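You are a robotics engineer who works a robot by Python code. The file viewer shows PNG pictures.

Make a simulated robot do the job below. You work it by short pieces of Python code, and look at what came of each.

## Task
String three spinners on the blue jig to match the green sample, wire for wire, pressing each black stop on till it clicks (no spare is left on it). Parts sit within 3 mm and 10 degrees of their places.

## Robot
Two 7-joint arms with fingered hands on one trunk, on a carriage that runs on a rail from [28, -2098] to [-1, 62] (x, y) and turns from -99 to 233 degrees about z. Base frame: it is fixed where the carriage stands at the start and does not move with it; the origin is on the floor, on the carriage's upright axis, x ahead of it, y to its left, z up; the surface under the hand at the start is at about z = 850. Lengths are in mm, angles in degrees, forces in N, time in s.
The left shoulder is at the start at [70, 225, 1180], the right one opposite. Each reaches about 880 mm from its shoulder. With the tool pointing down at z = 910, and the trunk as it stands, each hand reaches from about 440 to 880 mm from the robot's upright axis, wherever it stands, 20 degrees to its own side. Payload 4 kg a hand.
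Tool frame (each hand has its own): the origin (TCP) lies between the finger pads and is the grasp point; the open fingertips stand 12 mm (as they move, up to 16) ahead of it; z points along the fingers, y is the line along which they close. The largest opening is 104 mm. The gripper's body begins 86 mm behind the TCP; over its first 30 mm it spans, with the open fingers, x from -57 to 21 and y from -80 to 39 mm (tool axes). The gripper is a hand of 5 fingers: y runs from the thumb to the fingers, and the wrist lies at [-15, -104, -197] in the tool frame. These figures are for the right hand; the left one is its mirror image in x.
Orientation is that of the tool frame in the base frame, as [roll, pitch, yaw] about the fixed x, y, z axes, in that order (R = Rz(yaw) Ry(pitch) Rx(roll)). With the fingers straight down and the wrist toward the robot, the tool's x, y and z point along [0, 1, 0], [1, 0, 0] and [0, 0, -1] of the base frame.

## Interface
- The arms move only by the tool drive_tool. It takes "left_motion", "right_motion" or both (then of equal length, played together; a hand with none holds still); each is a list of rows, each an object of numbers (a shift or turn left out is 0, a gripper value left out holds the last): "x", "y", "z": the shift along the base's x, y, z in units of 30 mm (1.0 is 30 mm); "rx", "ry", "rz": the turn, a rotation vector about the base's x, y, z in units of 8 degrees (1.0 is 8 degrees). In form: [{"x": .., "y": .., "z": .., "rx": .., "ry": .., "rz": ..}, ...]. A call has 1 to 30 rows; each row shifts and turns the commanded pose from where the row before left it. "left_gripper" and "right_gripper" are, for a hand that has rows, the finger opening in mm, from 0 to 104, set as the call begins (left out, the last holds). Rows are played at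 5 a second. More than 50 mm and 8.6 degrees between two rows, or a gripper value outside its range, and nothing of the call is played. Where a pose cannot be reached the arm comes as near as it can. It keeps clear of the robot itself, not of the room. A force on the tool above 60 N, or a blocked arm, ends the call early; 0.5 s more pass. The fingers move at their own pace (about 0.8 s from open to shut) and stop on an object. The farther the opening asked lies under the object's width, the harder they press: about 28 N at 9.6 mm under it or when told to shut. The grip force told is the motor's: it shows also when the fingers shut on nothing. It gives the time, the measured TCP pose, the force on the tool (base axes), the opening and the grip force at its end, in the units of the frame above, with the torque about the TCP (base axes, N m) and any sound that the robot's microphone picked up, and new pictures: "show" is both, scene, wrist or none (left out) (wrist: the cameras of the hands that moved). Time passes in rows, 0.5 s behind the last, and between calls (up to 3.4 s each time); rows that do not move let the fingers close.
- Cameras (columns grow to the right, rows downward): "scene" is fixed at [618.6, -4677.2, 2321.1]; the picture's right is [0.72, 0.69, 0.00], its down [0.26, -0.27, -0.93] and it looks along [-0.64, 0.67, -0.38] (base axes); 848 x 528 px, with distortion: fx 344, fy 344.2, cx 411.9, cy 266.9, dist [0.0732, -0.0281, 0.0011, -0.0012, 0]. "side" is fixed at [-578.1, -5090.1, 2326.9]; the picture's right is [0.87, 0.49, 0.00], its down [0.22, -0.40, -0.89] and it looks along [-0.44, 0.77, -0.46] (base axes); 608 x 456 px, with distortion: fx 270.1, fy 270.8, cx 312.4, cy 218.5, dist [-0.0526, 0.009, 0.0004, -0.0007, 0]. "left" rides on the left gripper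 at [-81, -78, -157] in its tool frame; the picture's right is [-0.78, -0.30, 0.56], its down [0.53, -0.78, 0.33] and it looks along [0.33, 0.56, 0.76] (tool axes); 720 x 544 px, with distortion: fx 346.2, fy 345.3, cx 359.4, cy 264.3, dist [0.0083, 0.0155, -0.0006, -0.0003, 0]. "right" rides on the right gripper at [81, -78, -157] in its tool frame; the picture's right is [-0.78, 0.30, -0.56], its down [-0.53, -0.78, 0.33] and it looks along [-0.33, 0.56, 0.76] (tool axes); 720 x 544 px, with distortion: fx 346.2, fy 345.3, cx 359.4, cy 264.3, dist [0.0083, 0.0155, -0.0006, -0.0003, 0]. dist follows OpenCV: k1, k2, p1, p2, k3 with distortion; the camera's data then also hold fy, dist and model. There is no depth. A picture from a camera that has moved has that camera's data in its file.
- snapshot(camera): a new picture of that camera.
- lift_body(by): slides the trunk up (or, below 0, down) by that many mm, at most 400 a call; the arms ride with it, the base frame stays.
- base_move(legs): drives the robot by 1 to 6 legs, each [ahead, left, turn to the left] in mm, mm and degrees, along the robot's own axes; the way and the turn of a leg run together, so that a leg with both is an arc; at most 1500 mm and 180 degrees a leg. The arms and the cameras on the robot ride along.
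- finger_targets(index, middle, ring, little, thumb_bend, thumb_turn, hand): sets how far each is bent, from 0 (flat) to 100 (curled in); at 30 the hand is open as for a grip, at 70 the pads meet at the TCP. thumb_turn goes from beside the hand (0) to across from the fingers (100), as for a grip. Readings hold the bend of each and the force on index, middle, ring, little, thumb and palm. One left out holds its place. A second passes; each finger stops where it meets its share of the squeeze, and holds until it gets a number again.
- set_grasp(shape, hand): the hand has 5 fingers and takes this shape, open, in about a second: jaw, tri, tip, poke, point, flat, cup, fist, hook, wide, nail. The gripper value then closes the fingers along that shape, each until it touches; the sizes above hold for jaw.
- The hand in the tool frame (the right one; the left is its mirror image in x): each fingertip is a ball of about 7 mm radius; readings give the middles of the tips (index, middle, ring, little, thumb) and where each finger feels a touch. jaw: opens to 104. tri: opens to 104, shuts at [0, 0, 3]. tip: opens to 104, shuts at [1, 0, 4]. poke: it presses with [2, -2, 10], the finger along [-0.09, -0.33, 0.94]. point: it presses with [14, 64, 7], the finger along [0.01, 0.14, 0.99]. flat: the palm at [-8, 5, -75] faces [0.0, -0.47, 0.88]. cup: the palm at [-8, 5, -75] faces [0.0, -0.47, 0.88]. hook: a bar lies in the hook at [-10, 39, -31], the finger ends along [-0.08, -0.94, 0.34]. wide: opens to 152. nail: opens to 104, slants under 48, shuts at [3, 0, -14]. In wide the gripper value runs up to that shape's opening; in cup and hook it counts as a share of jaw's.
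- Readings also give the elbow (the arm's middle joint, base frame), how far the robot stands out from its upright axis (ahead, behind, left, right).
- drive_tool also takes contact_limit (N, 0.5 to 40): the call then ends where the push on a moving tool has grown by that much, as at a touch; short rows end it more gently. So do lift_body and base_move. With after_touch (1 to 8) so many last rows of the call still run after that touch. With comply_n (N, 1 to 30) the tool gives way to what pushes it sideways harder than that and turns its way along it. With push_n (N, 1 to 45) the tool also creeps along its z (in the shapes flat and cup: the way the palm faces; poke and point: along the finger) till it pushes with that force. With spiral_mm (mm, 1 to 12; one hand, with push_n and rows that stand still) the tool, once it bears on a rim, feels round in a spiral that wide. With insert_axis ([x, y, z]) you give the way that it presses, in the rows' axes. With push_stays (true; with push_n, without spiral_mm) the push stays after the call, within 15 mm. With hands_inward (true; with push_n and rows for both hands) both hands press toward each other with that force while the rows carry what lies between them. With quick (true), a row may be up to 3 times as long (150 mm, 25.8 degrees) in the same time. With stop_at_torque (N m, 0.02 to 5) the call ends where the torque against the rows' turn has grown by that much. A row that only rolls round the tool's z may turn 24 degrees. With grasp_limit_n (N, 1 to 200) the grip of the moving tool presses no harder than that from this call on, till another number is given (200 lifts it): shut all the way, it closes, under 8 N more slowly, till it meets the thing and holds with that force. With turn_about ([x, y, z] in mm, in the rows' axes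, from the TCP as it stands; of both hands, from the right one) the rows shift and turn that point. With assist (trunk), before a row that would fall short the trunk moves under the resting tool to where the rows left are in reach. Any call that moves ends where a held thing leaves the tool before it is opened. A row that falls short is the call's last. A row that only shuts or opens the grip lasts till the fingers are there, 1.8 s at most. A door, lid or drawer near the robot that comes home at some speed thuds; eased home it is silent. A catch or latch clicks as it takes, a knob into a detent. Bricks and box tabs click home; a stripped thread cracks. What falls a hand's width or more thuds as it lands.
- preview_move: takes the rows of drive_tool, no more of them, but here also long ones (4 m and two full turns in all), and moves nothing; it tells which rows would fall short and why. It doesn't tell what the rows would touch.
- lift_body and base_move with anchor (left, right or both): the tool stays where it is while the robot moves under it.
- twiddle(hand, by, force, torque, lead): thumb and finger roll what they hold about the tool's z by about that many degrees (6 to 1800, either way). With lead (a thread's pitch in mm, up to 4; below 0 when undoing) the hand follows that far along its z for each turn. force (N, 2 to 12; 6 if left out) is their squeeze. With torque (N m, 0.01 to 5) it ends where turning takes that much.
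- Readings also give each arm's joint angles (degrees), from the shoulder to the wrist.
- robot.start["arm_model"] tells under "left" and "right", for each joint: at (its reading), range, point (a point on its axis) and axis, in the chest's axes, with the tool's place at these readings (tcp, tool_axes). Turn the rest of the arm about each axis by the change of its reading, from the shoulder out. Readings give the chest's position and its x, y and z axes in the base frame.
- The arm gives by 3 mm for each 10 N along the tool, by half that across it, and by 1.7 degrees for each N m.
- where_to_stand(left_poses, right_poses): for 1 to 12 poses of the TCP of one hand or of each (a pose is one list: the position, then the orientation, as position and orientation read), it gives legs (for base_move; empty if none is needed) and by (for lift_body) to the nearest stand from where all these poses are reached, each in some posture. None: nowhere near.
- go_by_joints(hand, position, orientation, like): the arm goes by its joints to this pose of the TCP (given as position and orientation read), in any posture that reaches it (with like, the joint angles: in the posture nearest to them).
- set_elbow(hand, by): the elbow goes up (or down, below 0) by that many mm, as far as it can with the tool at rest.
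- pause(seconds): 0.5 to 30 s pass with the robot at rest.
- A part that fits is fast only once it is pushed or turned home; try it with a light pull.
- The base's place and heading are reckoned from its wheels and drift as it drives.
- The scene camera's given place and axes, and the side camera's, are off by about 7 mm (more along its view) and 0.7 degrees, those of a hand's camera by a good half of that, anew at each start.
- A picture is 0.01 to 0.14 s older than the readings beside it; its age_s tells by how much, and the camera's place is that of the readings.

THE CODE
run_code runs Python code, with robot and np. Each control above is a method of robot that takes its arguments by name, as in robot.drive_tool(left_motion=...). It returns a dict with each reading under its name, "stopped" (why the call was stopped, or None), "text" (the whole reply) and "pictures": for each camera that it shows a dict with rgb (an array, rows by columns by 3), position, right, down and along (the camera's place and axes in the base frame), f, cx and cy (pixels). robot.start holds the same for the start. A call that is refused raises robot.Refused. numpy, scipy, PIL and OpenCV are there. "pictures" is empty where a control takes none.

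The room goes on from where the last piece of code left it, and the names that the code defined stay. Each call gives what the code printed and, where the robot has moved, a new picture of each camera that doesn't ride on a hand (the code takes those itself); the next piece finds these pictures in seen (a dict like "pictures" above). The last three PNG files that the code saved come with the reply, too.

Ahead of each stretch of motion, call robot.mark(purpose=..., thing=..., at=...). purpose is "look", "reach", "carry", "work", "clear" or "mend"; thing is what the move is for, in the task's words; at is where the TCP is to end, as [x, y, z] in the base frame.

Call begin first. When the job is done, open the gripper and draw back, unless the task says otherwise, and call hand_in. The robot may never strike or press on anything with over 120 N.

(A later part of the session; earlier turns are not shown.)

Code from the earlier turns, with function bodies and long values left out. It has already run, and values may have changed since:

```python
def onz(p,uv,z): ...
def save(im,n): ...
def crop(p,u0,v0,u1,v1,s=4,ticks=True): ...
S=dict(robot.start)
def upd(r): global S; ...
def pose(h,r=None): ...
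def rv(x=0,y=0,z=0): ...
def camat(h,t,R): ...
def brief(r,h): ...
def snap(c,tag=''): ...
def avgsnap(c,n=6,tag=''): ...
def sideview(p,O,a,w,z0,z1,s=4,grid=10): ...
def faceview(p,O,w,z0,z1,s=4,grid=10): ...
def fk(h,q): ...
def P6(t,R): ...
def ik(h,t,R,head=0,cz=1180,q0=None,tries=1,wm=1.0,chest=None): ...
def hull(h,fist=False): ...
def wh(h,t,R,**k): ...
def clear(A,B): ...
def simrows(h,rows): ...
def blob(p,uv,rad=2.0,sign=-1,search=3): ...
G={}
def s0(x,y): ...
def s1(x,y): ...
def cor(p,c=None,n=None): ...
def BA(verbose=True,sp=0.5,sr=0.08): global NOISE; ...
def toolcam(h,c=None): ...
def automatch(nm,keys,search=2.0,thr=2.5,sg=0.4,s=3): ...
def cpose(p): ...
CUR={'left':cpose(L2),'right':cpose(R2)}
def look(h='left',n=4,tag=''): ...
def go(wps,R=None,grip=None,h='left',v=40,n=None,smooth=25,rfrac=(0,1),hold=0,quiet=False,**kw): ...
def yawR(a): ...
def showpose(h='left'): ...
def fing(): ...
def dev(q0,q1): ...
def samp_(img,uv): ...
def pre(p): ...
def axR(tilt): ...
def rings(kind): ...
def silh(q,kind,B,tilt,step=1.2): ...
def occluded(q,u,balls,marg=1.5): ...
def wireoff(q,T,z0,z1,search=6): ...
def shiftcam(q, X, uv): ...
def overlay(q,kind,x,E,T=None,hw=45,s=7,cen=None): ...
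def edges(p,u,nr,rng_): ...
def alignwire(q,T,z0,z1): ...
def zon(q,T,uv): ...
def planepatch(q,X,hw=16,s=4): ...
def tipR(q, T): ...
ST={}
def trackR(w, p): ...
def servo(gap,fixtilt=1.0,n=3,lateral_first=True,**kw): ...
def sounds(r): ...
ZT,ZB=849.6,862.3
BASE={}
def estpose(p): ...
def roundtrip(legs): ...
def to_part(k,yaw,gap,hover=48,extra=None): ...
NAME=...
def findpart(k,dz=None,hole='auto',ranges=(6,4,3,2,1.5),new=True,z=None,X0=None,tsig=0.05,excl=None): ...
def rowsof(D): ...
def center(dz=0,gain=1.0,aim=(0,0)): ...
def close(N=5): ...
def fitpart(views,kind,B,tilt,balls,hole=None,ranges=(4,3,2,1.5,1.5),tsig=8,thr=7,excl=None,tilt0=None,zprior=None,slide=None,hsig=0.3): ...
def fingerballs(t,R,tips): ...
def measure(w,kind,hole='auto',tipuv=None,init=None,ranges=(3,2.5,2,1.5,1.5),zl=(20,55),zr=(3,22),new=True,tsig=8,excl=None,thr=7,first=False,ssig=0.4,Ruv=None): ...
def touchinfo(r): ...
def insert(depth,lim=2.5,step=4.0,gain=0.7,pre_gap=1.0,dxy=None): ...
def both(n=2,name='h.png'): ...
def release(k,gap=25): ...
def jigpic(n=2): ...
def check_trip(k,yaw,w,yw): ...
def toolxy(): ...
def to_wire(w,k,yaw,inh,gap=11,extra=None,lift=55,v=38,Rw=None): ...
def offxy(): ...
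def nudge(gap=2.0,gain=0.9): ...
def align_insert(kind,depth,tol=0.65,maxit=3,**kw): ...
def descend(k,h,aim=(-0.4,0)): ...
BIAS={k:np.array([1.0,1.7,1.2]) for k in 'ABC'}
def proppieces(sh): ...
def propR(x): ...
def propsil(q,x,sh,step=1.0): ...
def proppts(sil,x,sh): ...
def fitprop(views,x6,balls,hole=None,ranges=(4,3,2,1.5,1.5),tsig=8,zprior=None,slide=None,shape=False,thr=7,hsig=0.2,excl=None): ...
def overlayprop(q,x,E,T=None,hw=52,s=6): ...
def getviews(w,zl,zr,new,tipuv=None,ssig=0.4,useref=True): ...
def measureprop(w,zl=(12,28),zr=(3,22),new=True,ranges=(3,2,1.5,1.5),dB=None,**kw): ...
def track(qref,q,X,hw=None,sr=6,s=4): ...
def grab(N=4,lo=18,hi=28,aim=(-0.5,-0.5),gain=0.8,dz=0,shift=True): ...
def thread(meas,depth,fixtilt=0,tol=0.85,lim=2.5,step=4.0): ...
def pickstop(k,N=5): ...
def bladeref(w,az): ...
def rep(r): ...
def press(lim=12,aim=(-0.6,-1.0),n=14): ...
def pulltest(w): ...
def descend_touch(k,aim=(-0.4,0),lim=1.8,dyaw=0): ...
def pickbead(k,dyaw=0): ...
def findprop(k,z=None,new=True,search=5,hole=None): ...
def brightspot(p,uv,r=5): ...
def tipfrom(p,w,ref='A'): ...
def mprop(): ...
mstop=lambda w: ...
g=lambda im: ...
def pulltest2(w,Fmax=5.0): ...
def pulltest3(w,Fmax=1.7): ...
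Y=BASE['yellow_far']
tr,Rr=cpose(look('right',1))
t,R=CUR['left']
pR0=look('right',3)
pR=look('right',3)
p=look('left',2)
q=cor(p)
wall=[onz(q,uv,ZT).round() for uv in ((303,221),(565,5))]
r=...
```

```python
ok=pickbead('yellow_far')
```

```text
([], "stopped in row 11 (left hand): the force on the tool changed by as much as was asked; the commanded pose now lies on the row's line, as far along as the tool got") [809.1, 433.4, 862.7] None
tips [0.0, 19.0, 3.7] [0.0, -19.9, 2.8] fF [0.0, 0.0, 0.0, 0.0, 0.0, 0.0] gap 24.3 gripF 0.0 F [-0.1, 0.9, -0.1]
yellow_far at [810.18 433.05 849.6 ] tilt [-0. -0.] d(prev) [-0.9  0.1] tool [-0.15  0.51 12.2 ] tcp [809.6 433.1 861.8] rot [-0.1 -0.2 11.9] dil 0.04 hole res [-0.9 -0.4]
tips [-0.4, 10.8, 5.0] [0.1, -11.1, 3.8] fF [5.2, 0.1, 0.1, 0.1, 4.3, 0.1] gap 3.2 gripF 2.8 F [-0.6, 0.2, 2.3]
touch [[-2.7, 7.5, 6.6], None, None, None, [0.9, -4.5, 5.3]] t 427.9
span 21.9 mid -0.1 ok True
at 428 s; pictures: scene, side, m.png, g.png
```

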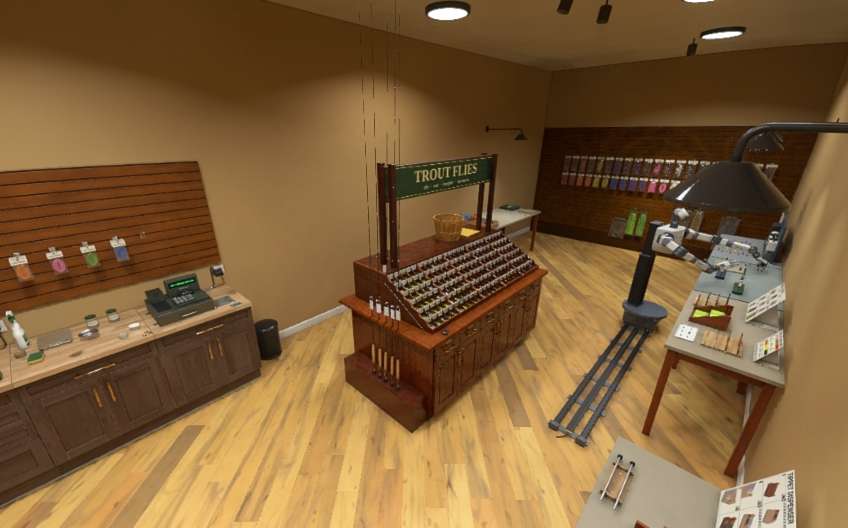

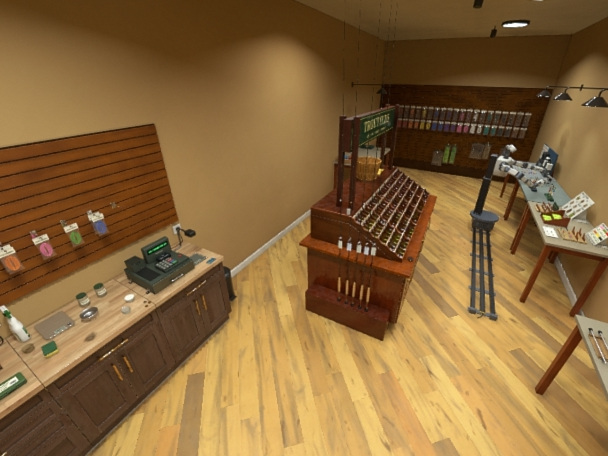

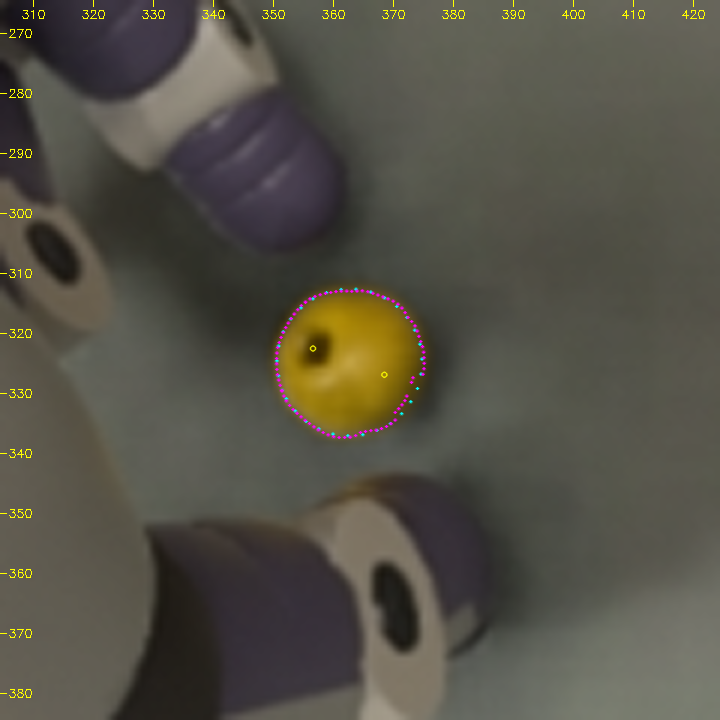

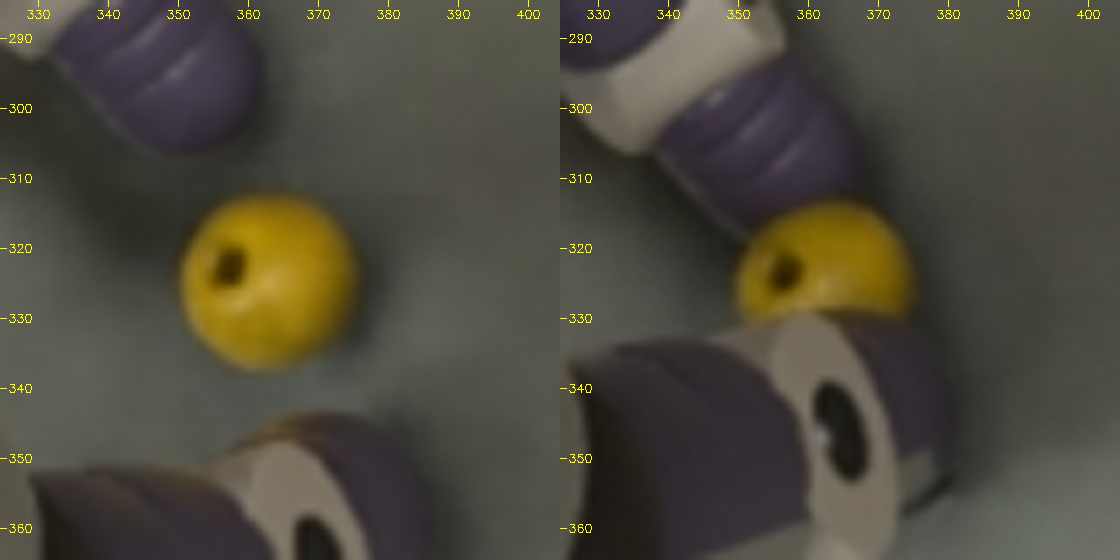

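```python
ok=to_wire('A','yellow_far',-30,[-0.4,-0.2,12.4],v=38)
x=measure('A','bead',ranges=(5,4,3,2,1.5),zl=(12,45),zr=(3,10))
```

```text
left t 431.7 stop None pos [538.6, 91.0, 1059.3] ori [-179.7, 0.0, 59.9] F [-0.2, 0.3, -0.5] gap 3.9 gripF 2.8
{'left_touch': [[-0.7, 6.3, 4.7], None, None, None, [-0.2, -5.1, 4.2]]}
[86.7, 60.7, -71.1, 122.3, 72.0, -77.5, 43.8]
tips [-0.4, 10.8, 5.0] [0.6, -10.7, 3.2] fF [3.6, 0.0, 0.1, 0.1, 3.5, 0.0] gap 3.9 gripF 2.8 F [-0.2, 0.3, -0.5]
off [-1.79  2.58 15.46] tilt [-1.2 -5.5] sd [0.44 0.27 0.16 2.3  1.81] dil,slide [-0.09  1.17  0.5 ] inhand [-1.8 -2.3  7.9] | Rshift [ 0.45 -0.73] 0.72 L 0.96 0.08 hole res [ 0.2 -0. ]
at 432 s; pictures: scene, side, m.png
```

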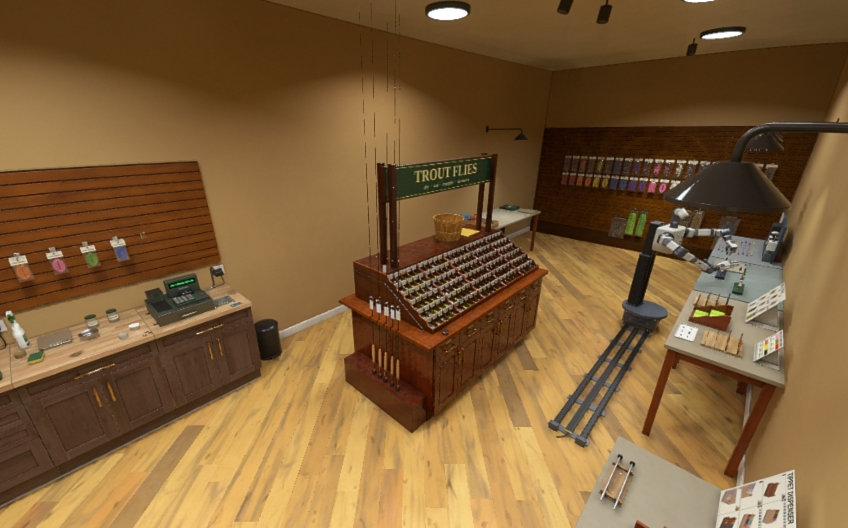

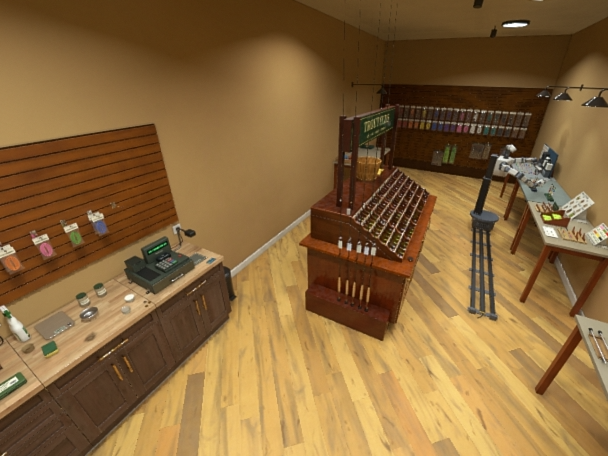

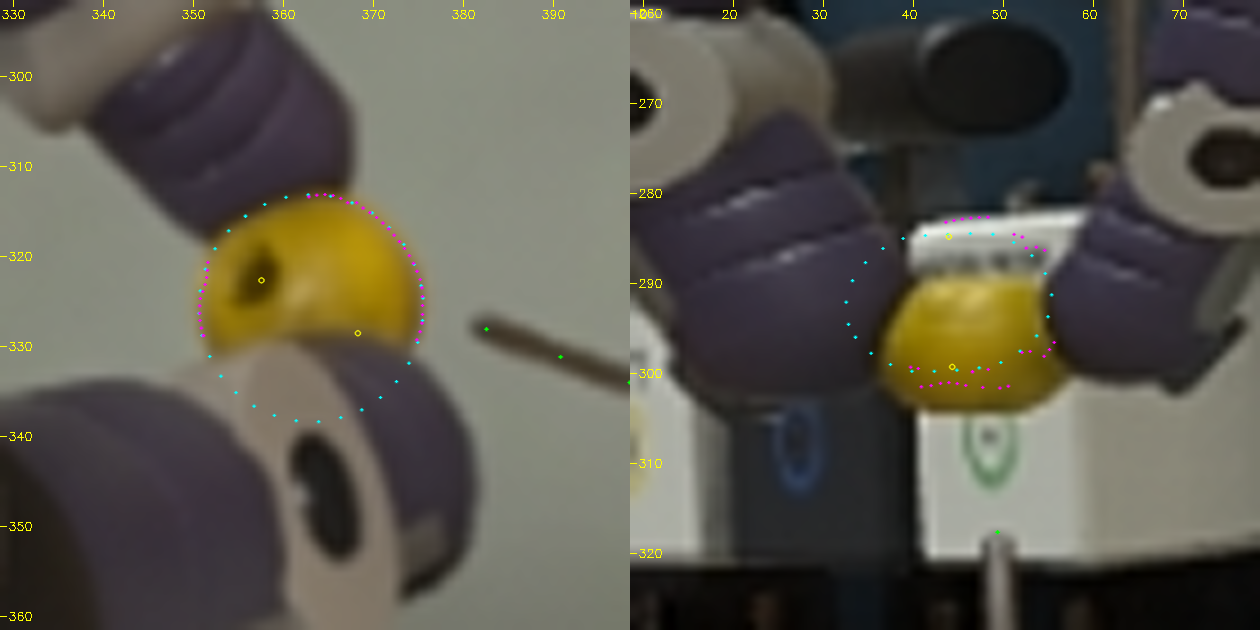

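```python
up=np.array([0,0,-1.])
x=measure('A','bead',ranges=(2,1.5,1.2),zl=(12,45),zr=(3,10),new=False,init=(np.array([-0.2,0.2,12.4]),up))
```

```text
off [ 0.23  2.99 11.28] tilt [ 1.2 -3.6] sd [0.28 0.24 0.09 1.95 1.6 ] dil,slide [ 0.16  0.34 -0.04] inhand [-0.  -0.4 12. ] | Rshift [ 0.45 -0.73] 0.72 L 0.96 0.08 hole res [-0.   0.1]
at 432 s; pictures: m.png
```

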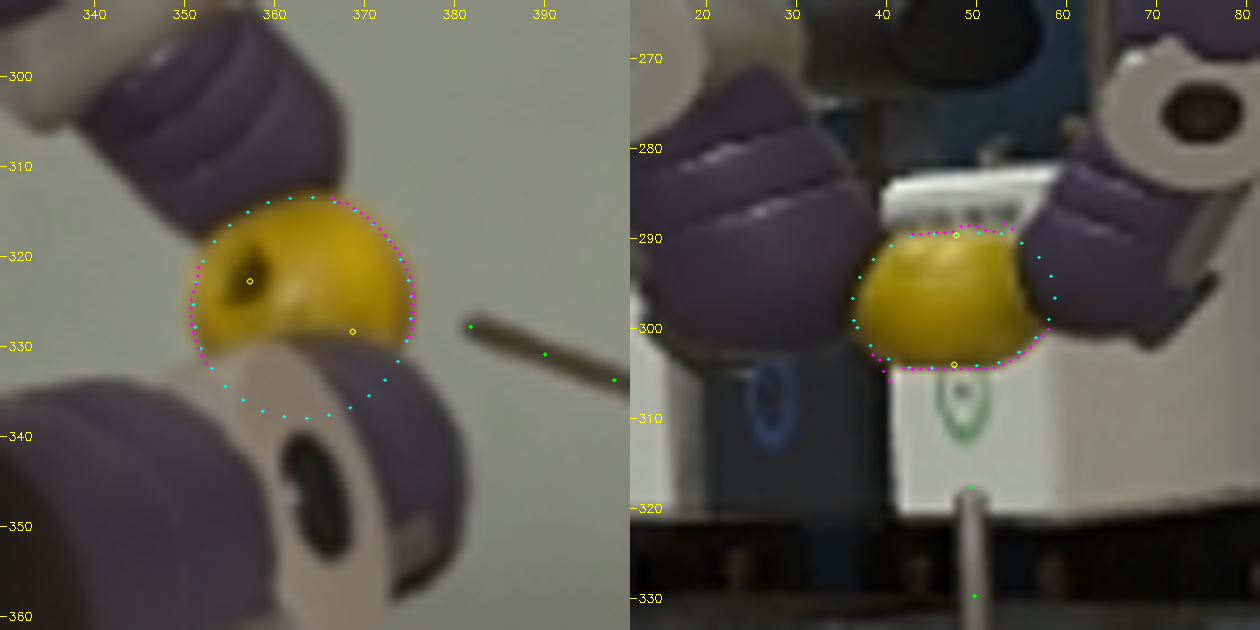

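```python
INH=ST['inhand']; BIAS['A']=np.array([1.1,0.0,0.3])
r=thread(lambda: measure('A','bead',ranges=(2,1.5,1.2),zl=(14,45),zr=(3,10),init=INH),16)
```

```text
{'left_touch': [[-0.7, 6.0, 5.7], None, None, None, [0.0, -4.9, 4.9]]}
off [0.66 0.87 1.96] tilt [ 3.  -5.5] sd [0.29 0.27 0.11 2.23 1.82] dil,slide [ 0.28  0.45 -0.24] inhand [ 0.6 -0.2 13.1] | Rshift [ 0.76 -0.46] 0.77 L 0.96 -0.1 hole res [ 0.1 -0.2]
off [0.54 0.79 1.67] tilt [ 4.1 -4.9] sd [0.3  0.27 0.1  2.3  1.76] dil,slide [ 0.29  0.22 -0.44] inhand [ 0.6 -0.2 13.3] | Rshift [ 0.61 -0.46] 0.65 L 0.96 -0.12 hole res [-0.1 -0.1]
left t 434.7 stop None pos [538.5, 88.3, 1033.6] ori [-179.7, 0.1, 59.9] F [-0.4, 0.7, 0.3] gap 3.9 gripF 2.9
([], None)
tips [-0.4, 10.8, 5.0] [0.6, -10.7, 3.2] fF [3.4, 0.0, 0.0, 0.1, 4.0, 0.0] gap 3.9 gripF 2.9 F [-0.4, 0.7, 0.3]
at 435 s; pictures: scene, side, m.png, h.png
```

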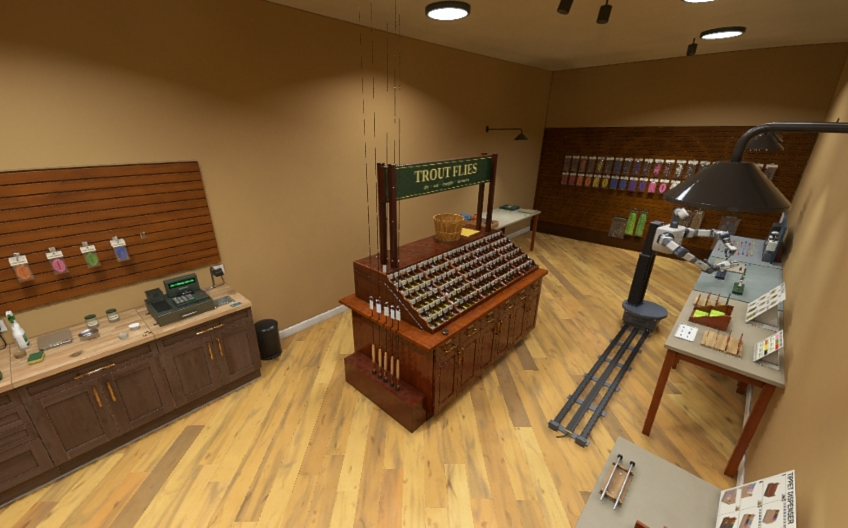

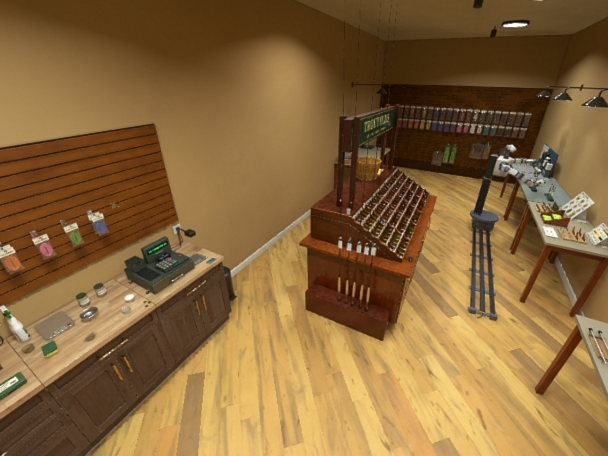

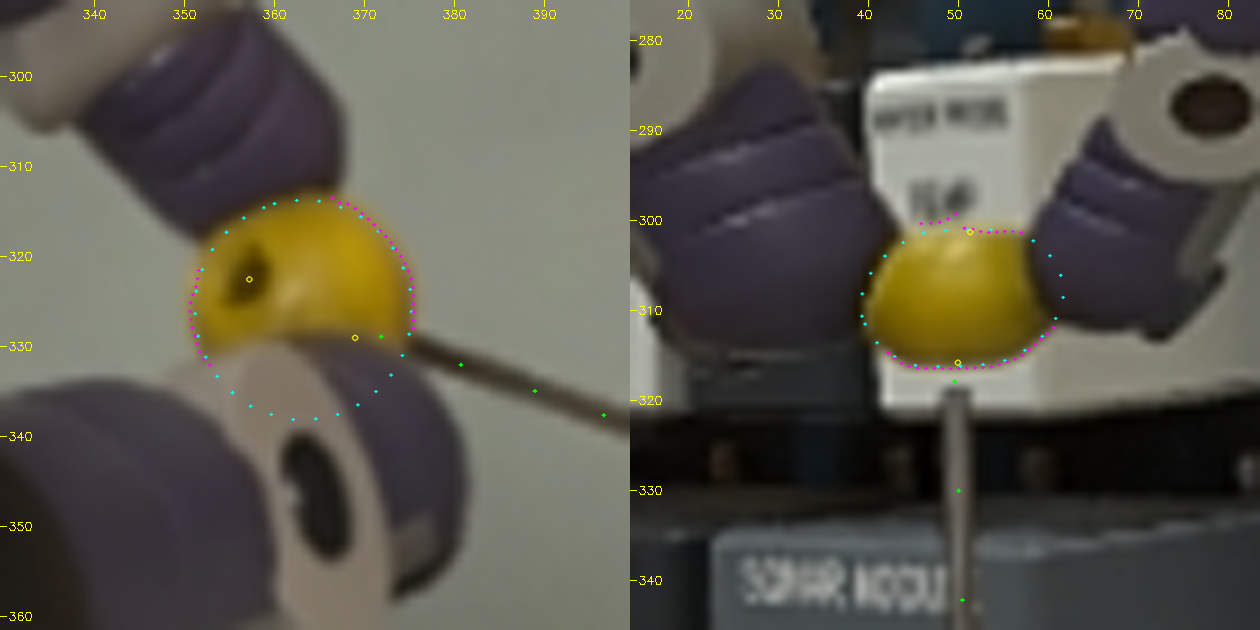

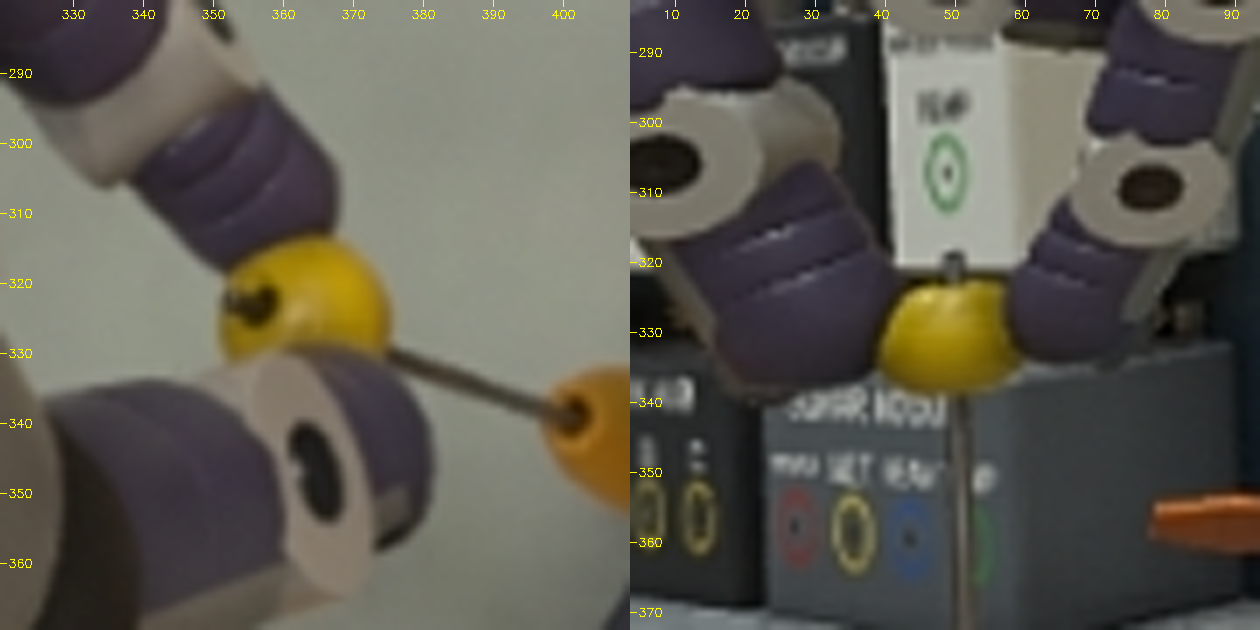

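```python
release('yellow_far',25)
p=look('left',1); CUR['left']=estpose(p)
if check_trip('red_b',-23,'A',-30):
    to_part('red_b',-23,24,hover=30)
    x=findpart('red_b')
jigpic()
```

```text
released ([], None) []
trip red_b -23 every row is in reach
left t 438.7 stop None pos [599.7, 315.9, 893.7] ori [-179.8, -0.1, 67.3] F [-0.9, -0.4, -0.5] gap 23.3 gripF 0.1
[62.7, 83.7, -75.7, 104.4, 74.8, -42.3, 15.0]
red_b at [598.02 316.13 862.3 ] tilt [-0. -0.] d(prev) [0.1 0.2] tool [ 0.37 -1.24 30.78] tcp [599.1 315.3 893.1] rot [ -0.    0.2 -22.7] dil 0.07 hole res [-0.6 -0. ]
at 439 s; pictures: scene, side, m.png, r.png
```

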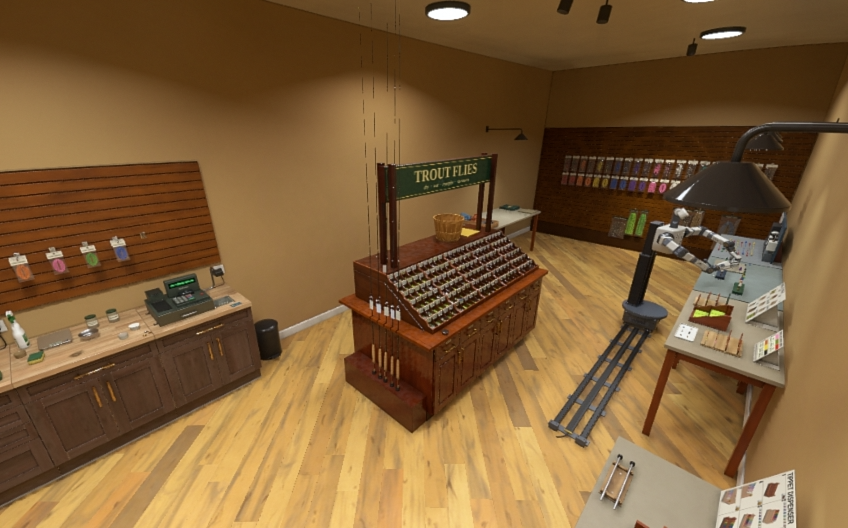

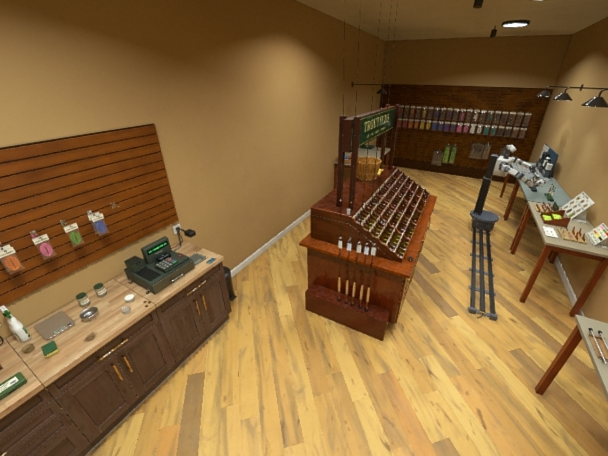

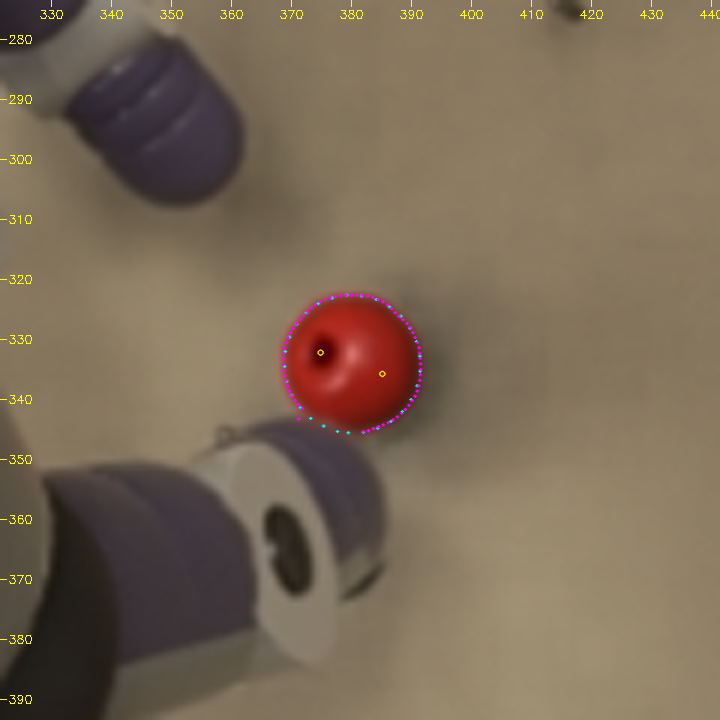

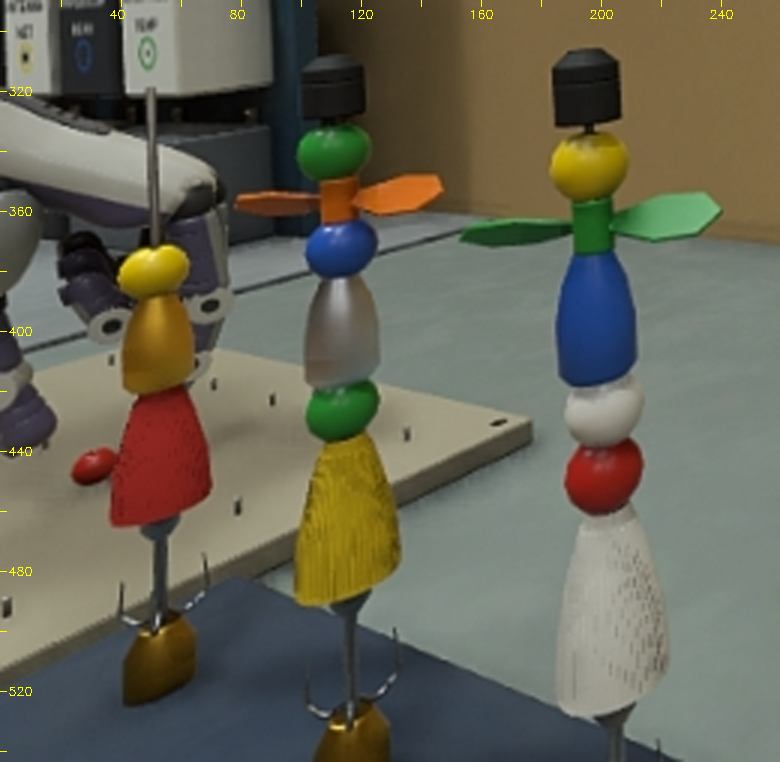

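```python
ok=pickbead('red_b')
```

```text
([], "stopped in row 10 (left hand): the force on the tool changed by as much as was asked; the commanded pose now lies on the row's line, as far along as the tool got") [597.5, 316.5, 873.3] None
tips [0.3, 18.3, 3.8] [0.2, -20.7, 3.2] fF [0.1, 0.1, 0.0, 0.1, 0.0, 0.0] gap 23.8 gripF 0.0 F [0.3, -0.5, 0.5]
red_b at [598.41 316.51 862.3 ] tilt [-0. -0.] d(prev) [0.4 0.4] tool [ 0.89  1.54 12.2 ] tcp [596.7 316.3 874.5] rot [  0.1   0.1 -22.7] dil -0.03 hole res [-0.6  0.1]
tips [-0.7, 11.5, 3.9] [0.5, -11.5, 2.7] fF [5.5, 0.0, 0.0, 0.0, 3.1, 0.1] gap 6.7 gripF 3.1 F [0.5, -0.7, 2.5]
touch [[-2.9, 9.1, 9.4], None, None, None, [0.8, -5.6, 3.7]] t 442.7
span 23.0 mid 0.0 ok True
at 443 s; pictures: scene, side, m.png, g.png
```

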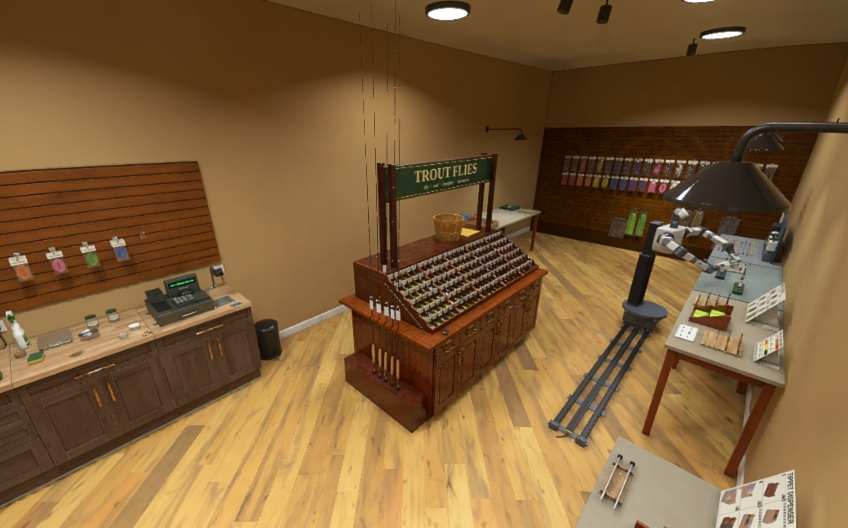

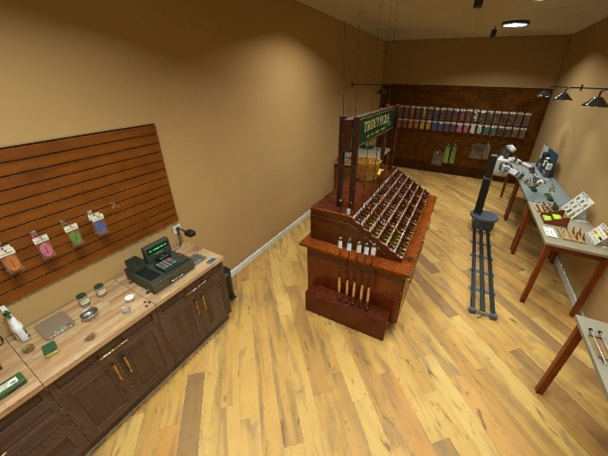

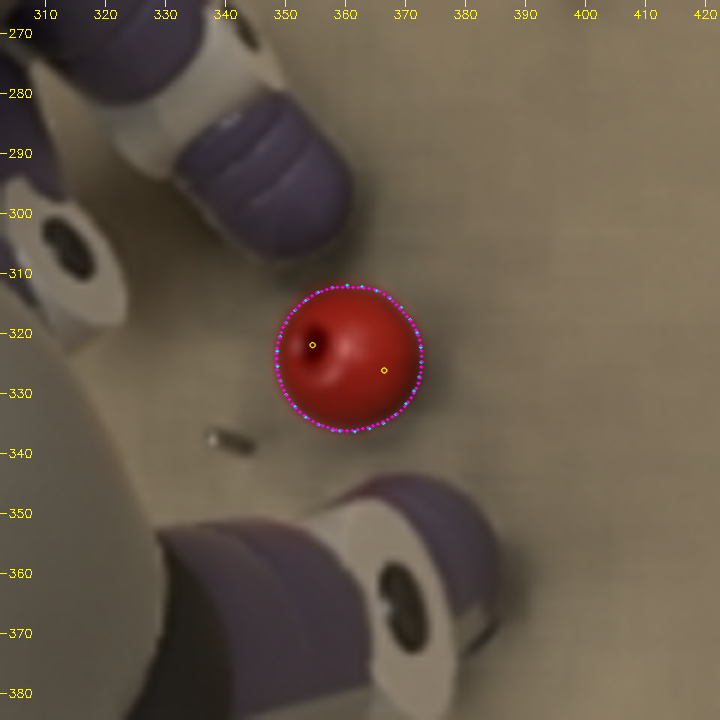

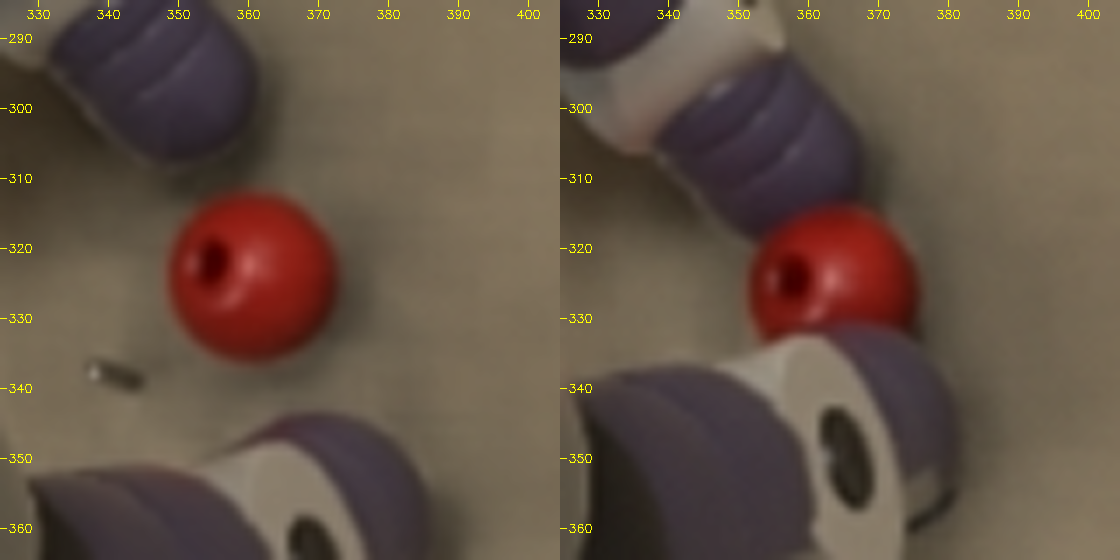

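```python
ok=to_wire('A','red_b',-30,[-0.5,-0.3,12.5],v=36)
x=measure('A','bead',ranges=(2,1.5,1.2),zl=(12,36),zr=(3,10))
```

```text
left t 445.7 stop None pos [539.2, 88.0, 1058.7] ori [-179.8, 0.2, 59.8] F [0.3, -0.5, 0.4] gap 7.3 gripF 2.9
{'left_touch': [[-1.0, 5.9, 5.2], None, None, None, [0.3, -5.9, 3.9]]}
[81.4, 59.2, -65.0, 122.1, 70.5, -80.1, 43.0]
tips [-0.7, 11.5, 3.9] [0.5, -11.5, 2.7] fF [2.8, 0.1, 0.0, 0.0, 2.8, 0.1] gap 7.3 gripF 2.9 F [0.3, -0.5, 0.4]
off [ 0.1  -0.24 11.09] tilt [-1.6 -3.2] sd [0.28 0.23 0.09 1.98 1.61] dil,slide [ 0.03  0.73 -0.07] inhand [-0.5 -0.9 11.2] | Rshift [ 1.03 -0.27] 0.95 L 0.98 0.21 hole res [-0.1 -0.1]
at 446 s; pictures: scene, side, m.png
```

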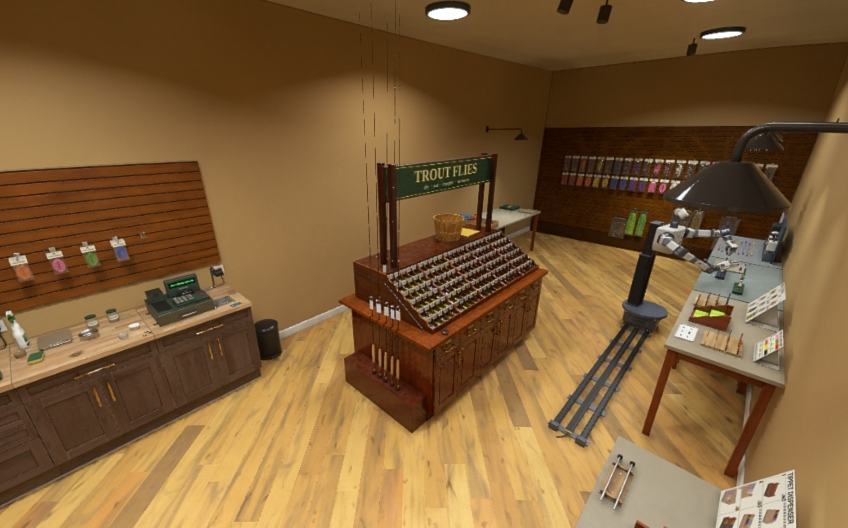

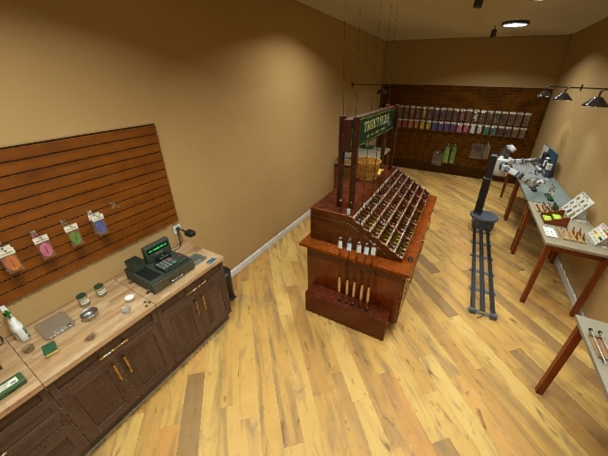

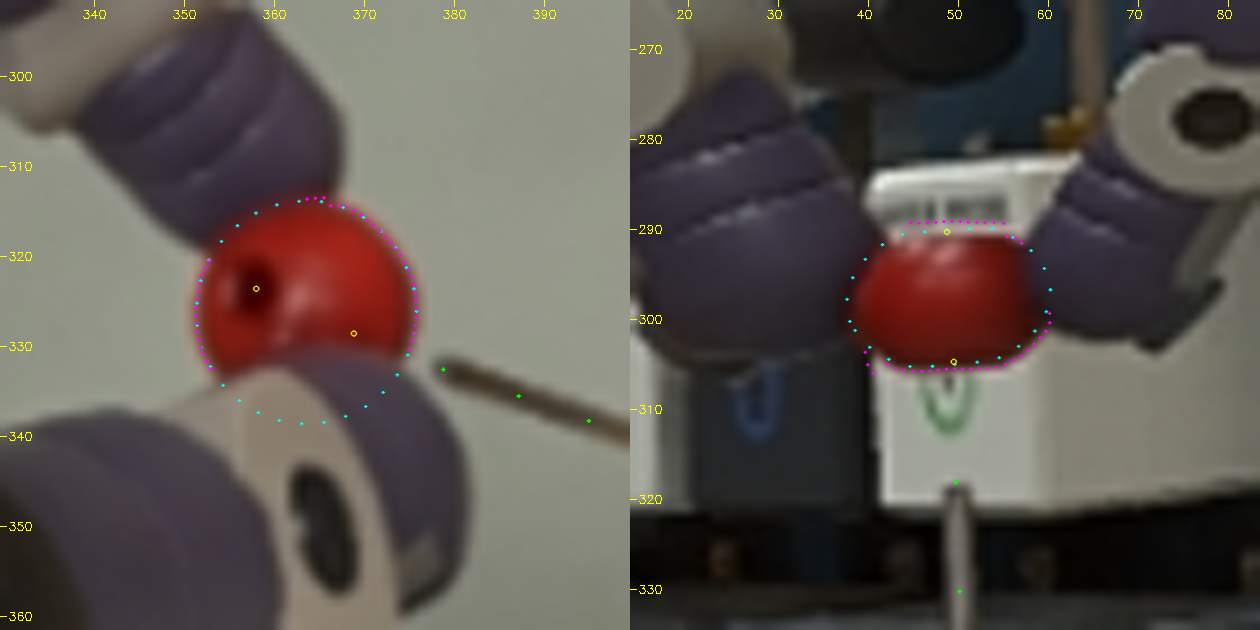

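```python
INH=(np.array([-0.4,-0.6,12.0]),ST['inhand'][1])
r=thread(lambda: measure('A','bead',ranges=(2,1.5,1.2),zl=(14,36),zr=(3,10),init=INH),16)
```

```text
{'left_touch': [[-0.8, 5.8, 5.2], None, None, None, [0.6, -6.5, 3.5]]}
off [-0.05  0.79  2.18] tilt [-0.8 -3.9] sd [0.32 0.26 0.12 2.37 1.8 ] dil,slide [ 0.07  0.58 -0.53] inhand [-0.2 -0.6 11.5] | Rshift [ 0.58 -0.54] 0.61 L 0.96 0.05 hole res [ 0.2 -0.1]
left t 448.3 stop None pos [540.4, 87.4, 1030.4] ori [-179.8, 0.2, 59.8] F [-0.4, 1.5, 0.6] gap 7.7 gripF 2.9
([], None)
tips [-1.0, 10.2, 4.0] [0.5, -11.5, 2.7] fF [2.4, 0.0, 0.0, 0.1, 3.3, 0.0] gap 7.7 gripF 2.9 F [-0.4, 1.5, 0.6]
at 448 s; pictures: scene, side, m.png, h.png
```

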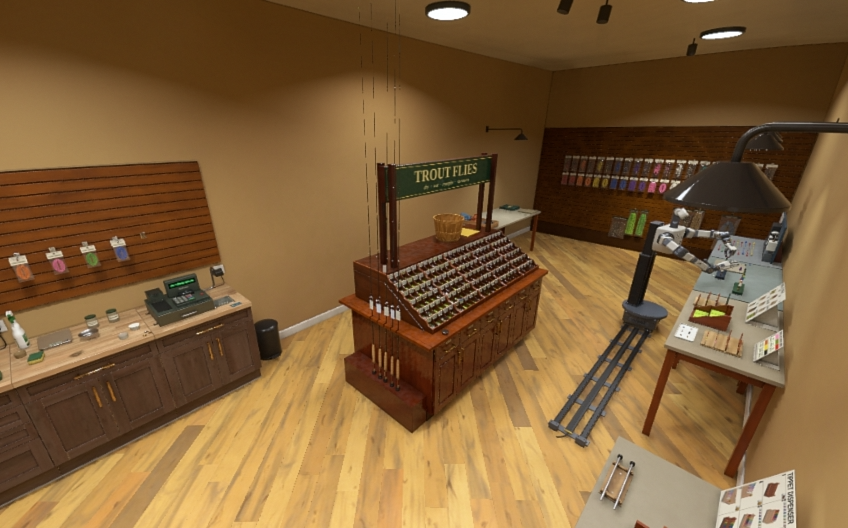

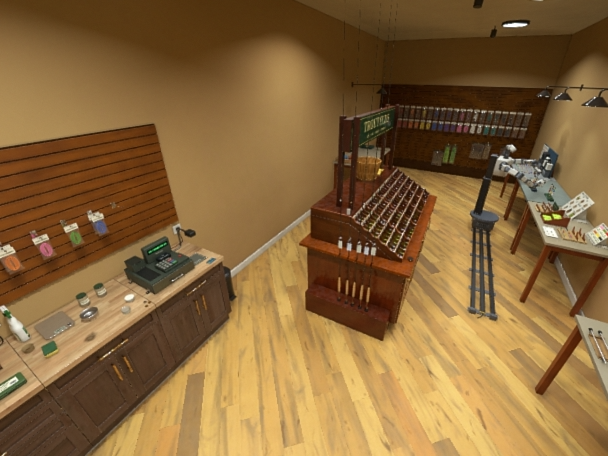

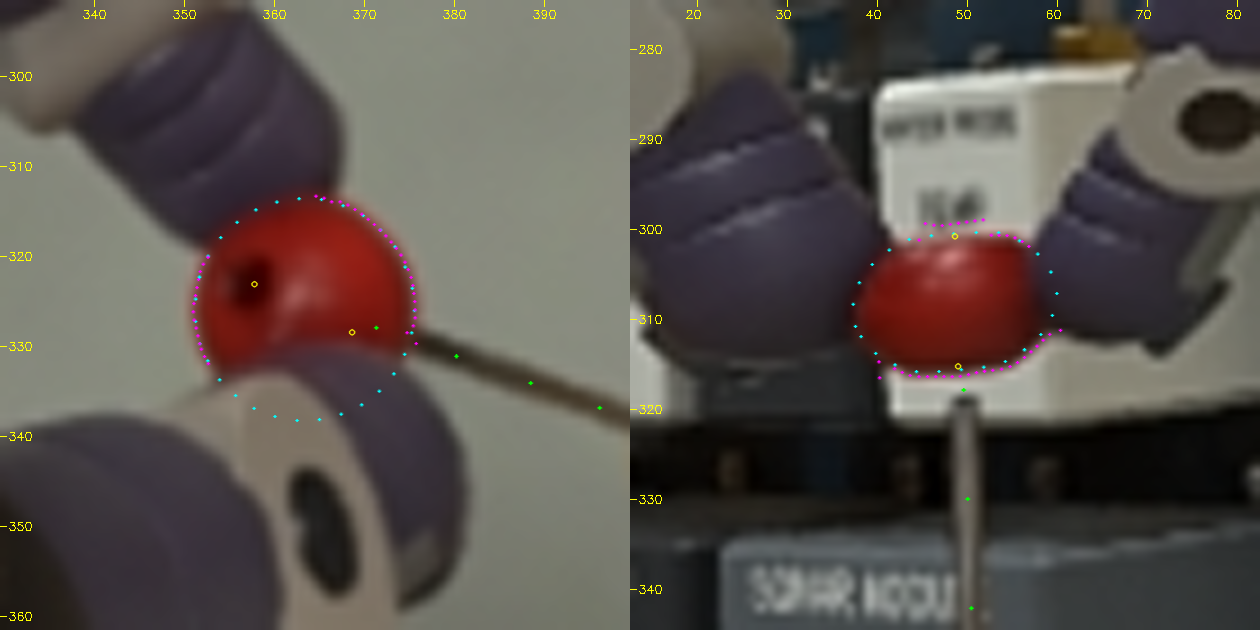

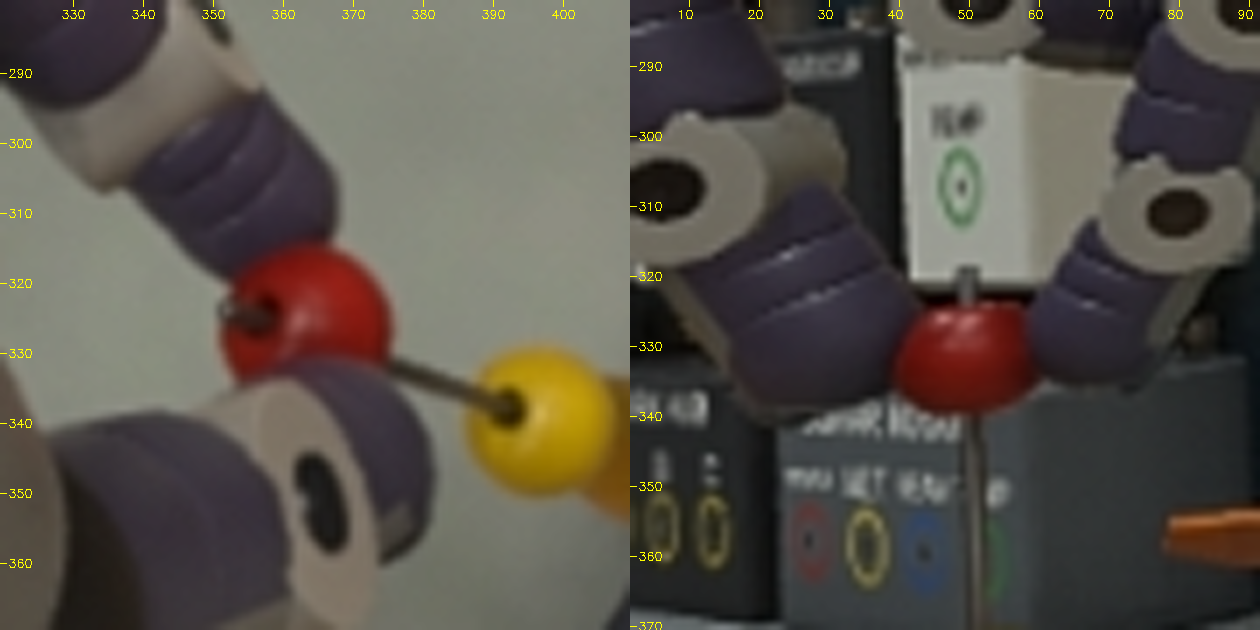

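```python
release('red_b',25)
p=look('left',1); CUR['left']=estpose(p)
if check_trip('prop_silver',22,'A',5):
    to_part('prop_silver',22,18,hover=32)
    x=findprop('prop_silver')
    save(crop(ST['pL'],300,260,460,420,5),'l.png')
jigpic()
```

```text
released ([], None) []
trip prop_silver 22 every row is in reach
left t 452.4 stop None pos [506.0, 379.3, 895.7] ori [179.6, 0.0, 111.7] F [-1.1, 0.2, -0.5] gap 20.4 gripF 0.1
[64.1, 97.5, -84.2, 126.0, 41.7, -60.1, 80.4]
prop_silver at [506.59 378.54 862.3 ] az 101.6 tool [-0.24 -0.71 33.83] tcp [506.9 378.9 896.1] rot [ 0.1 -0.4 21.9]
at 452 s; pictures: scene, side, m.png, l.png, r.png
```

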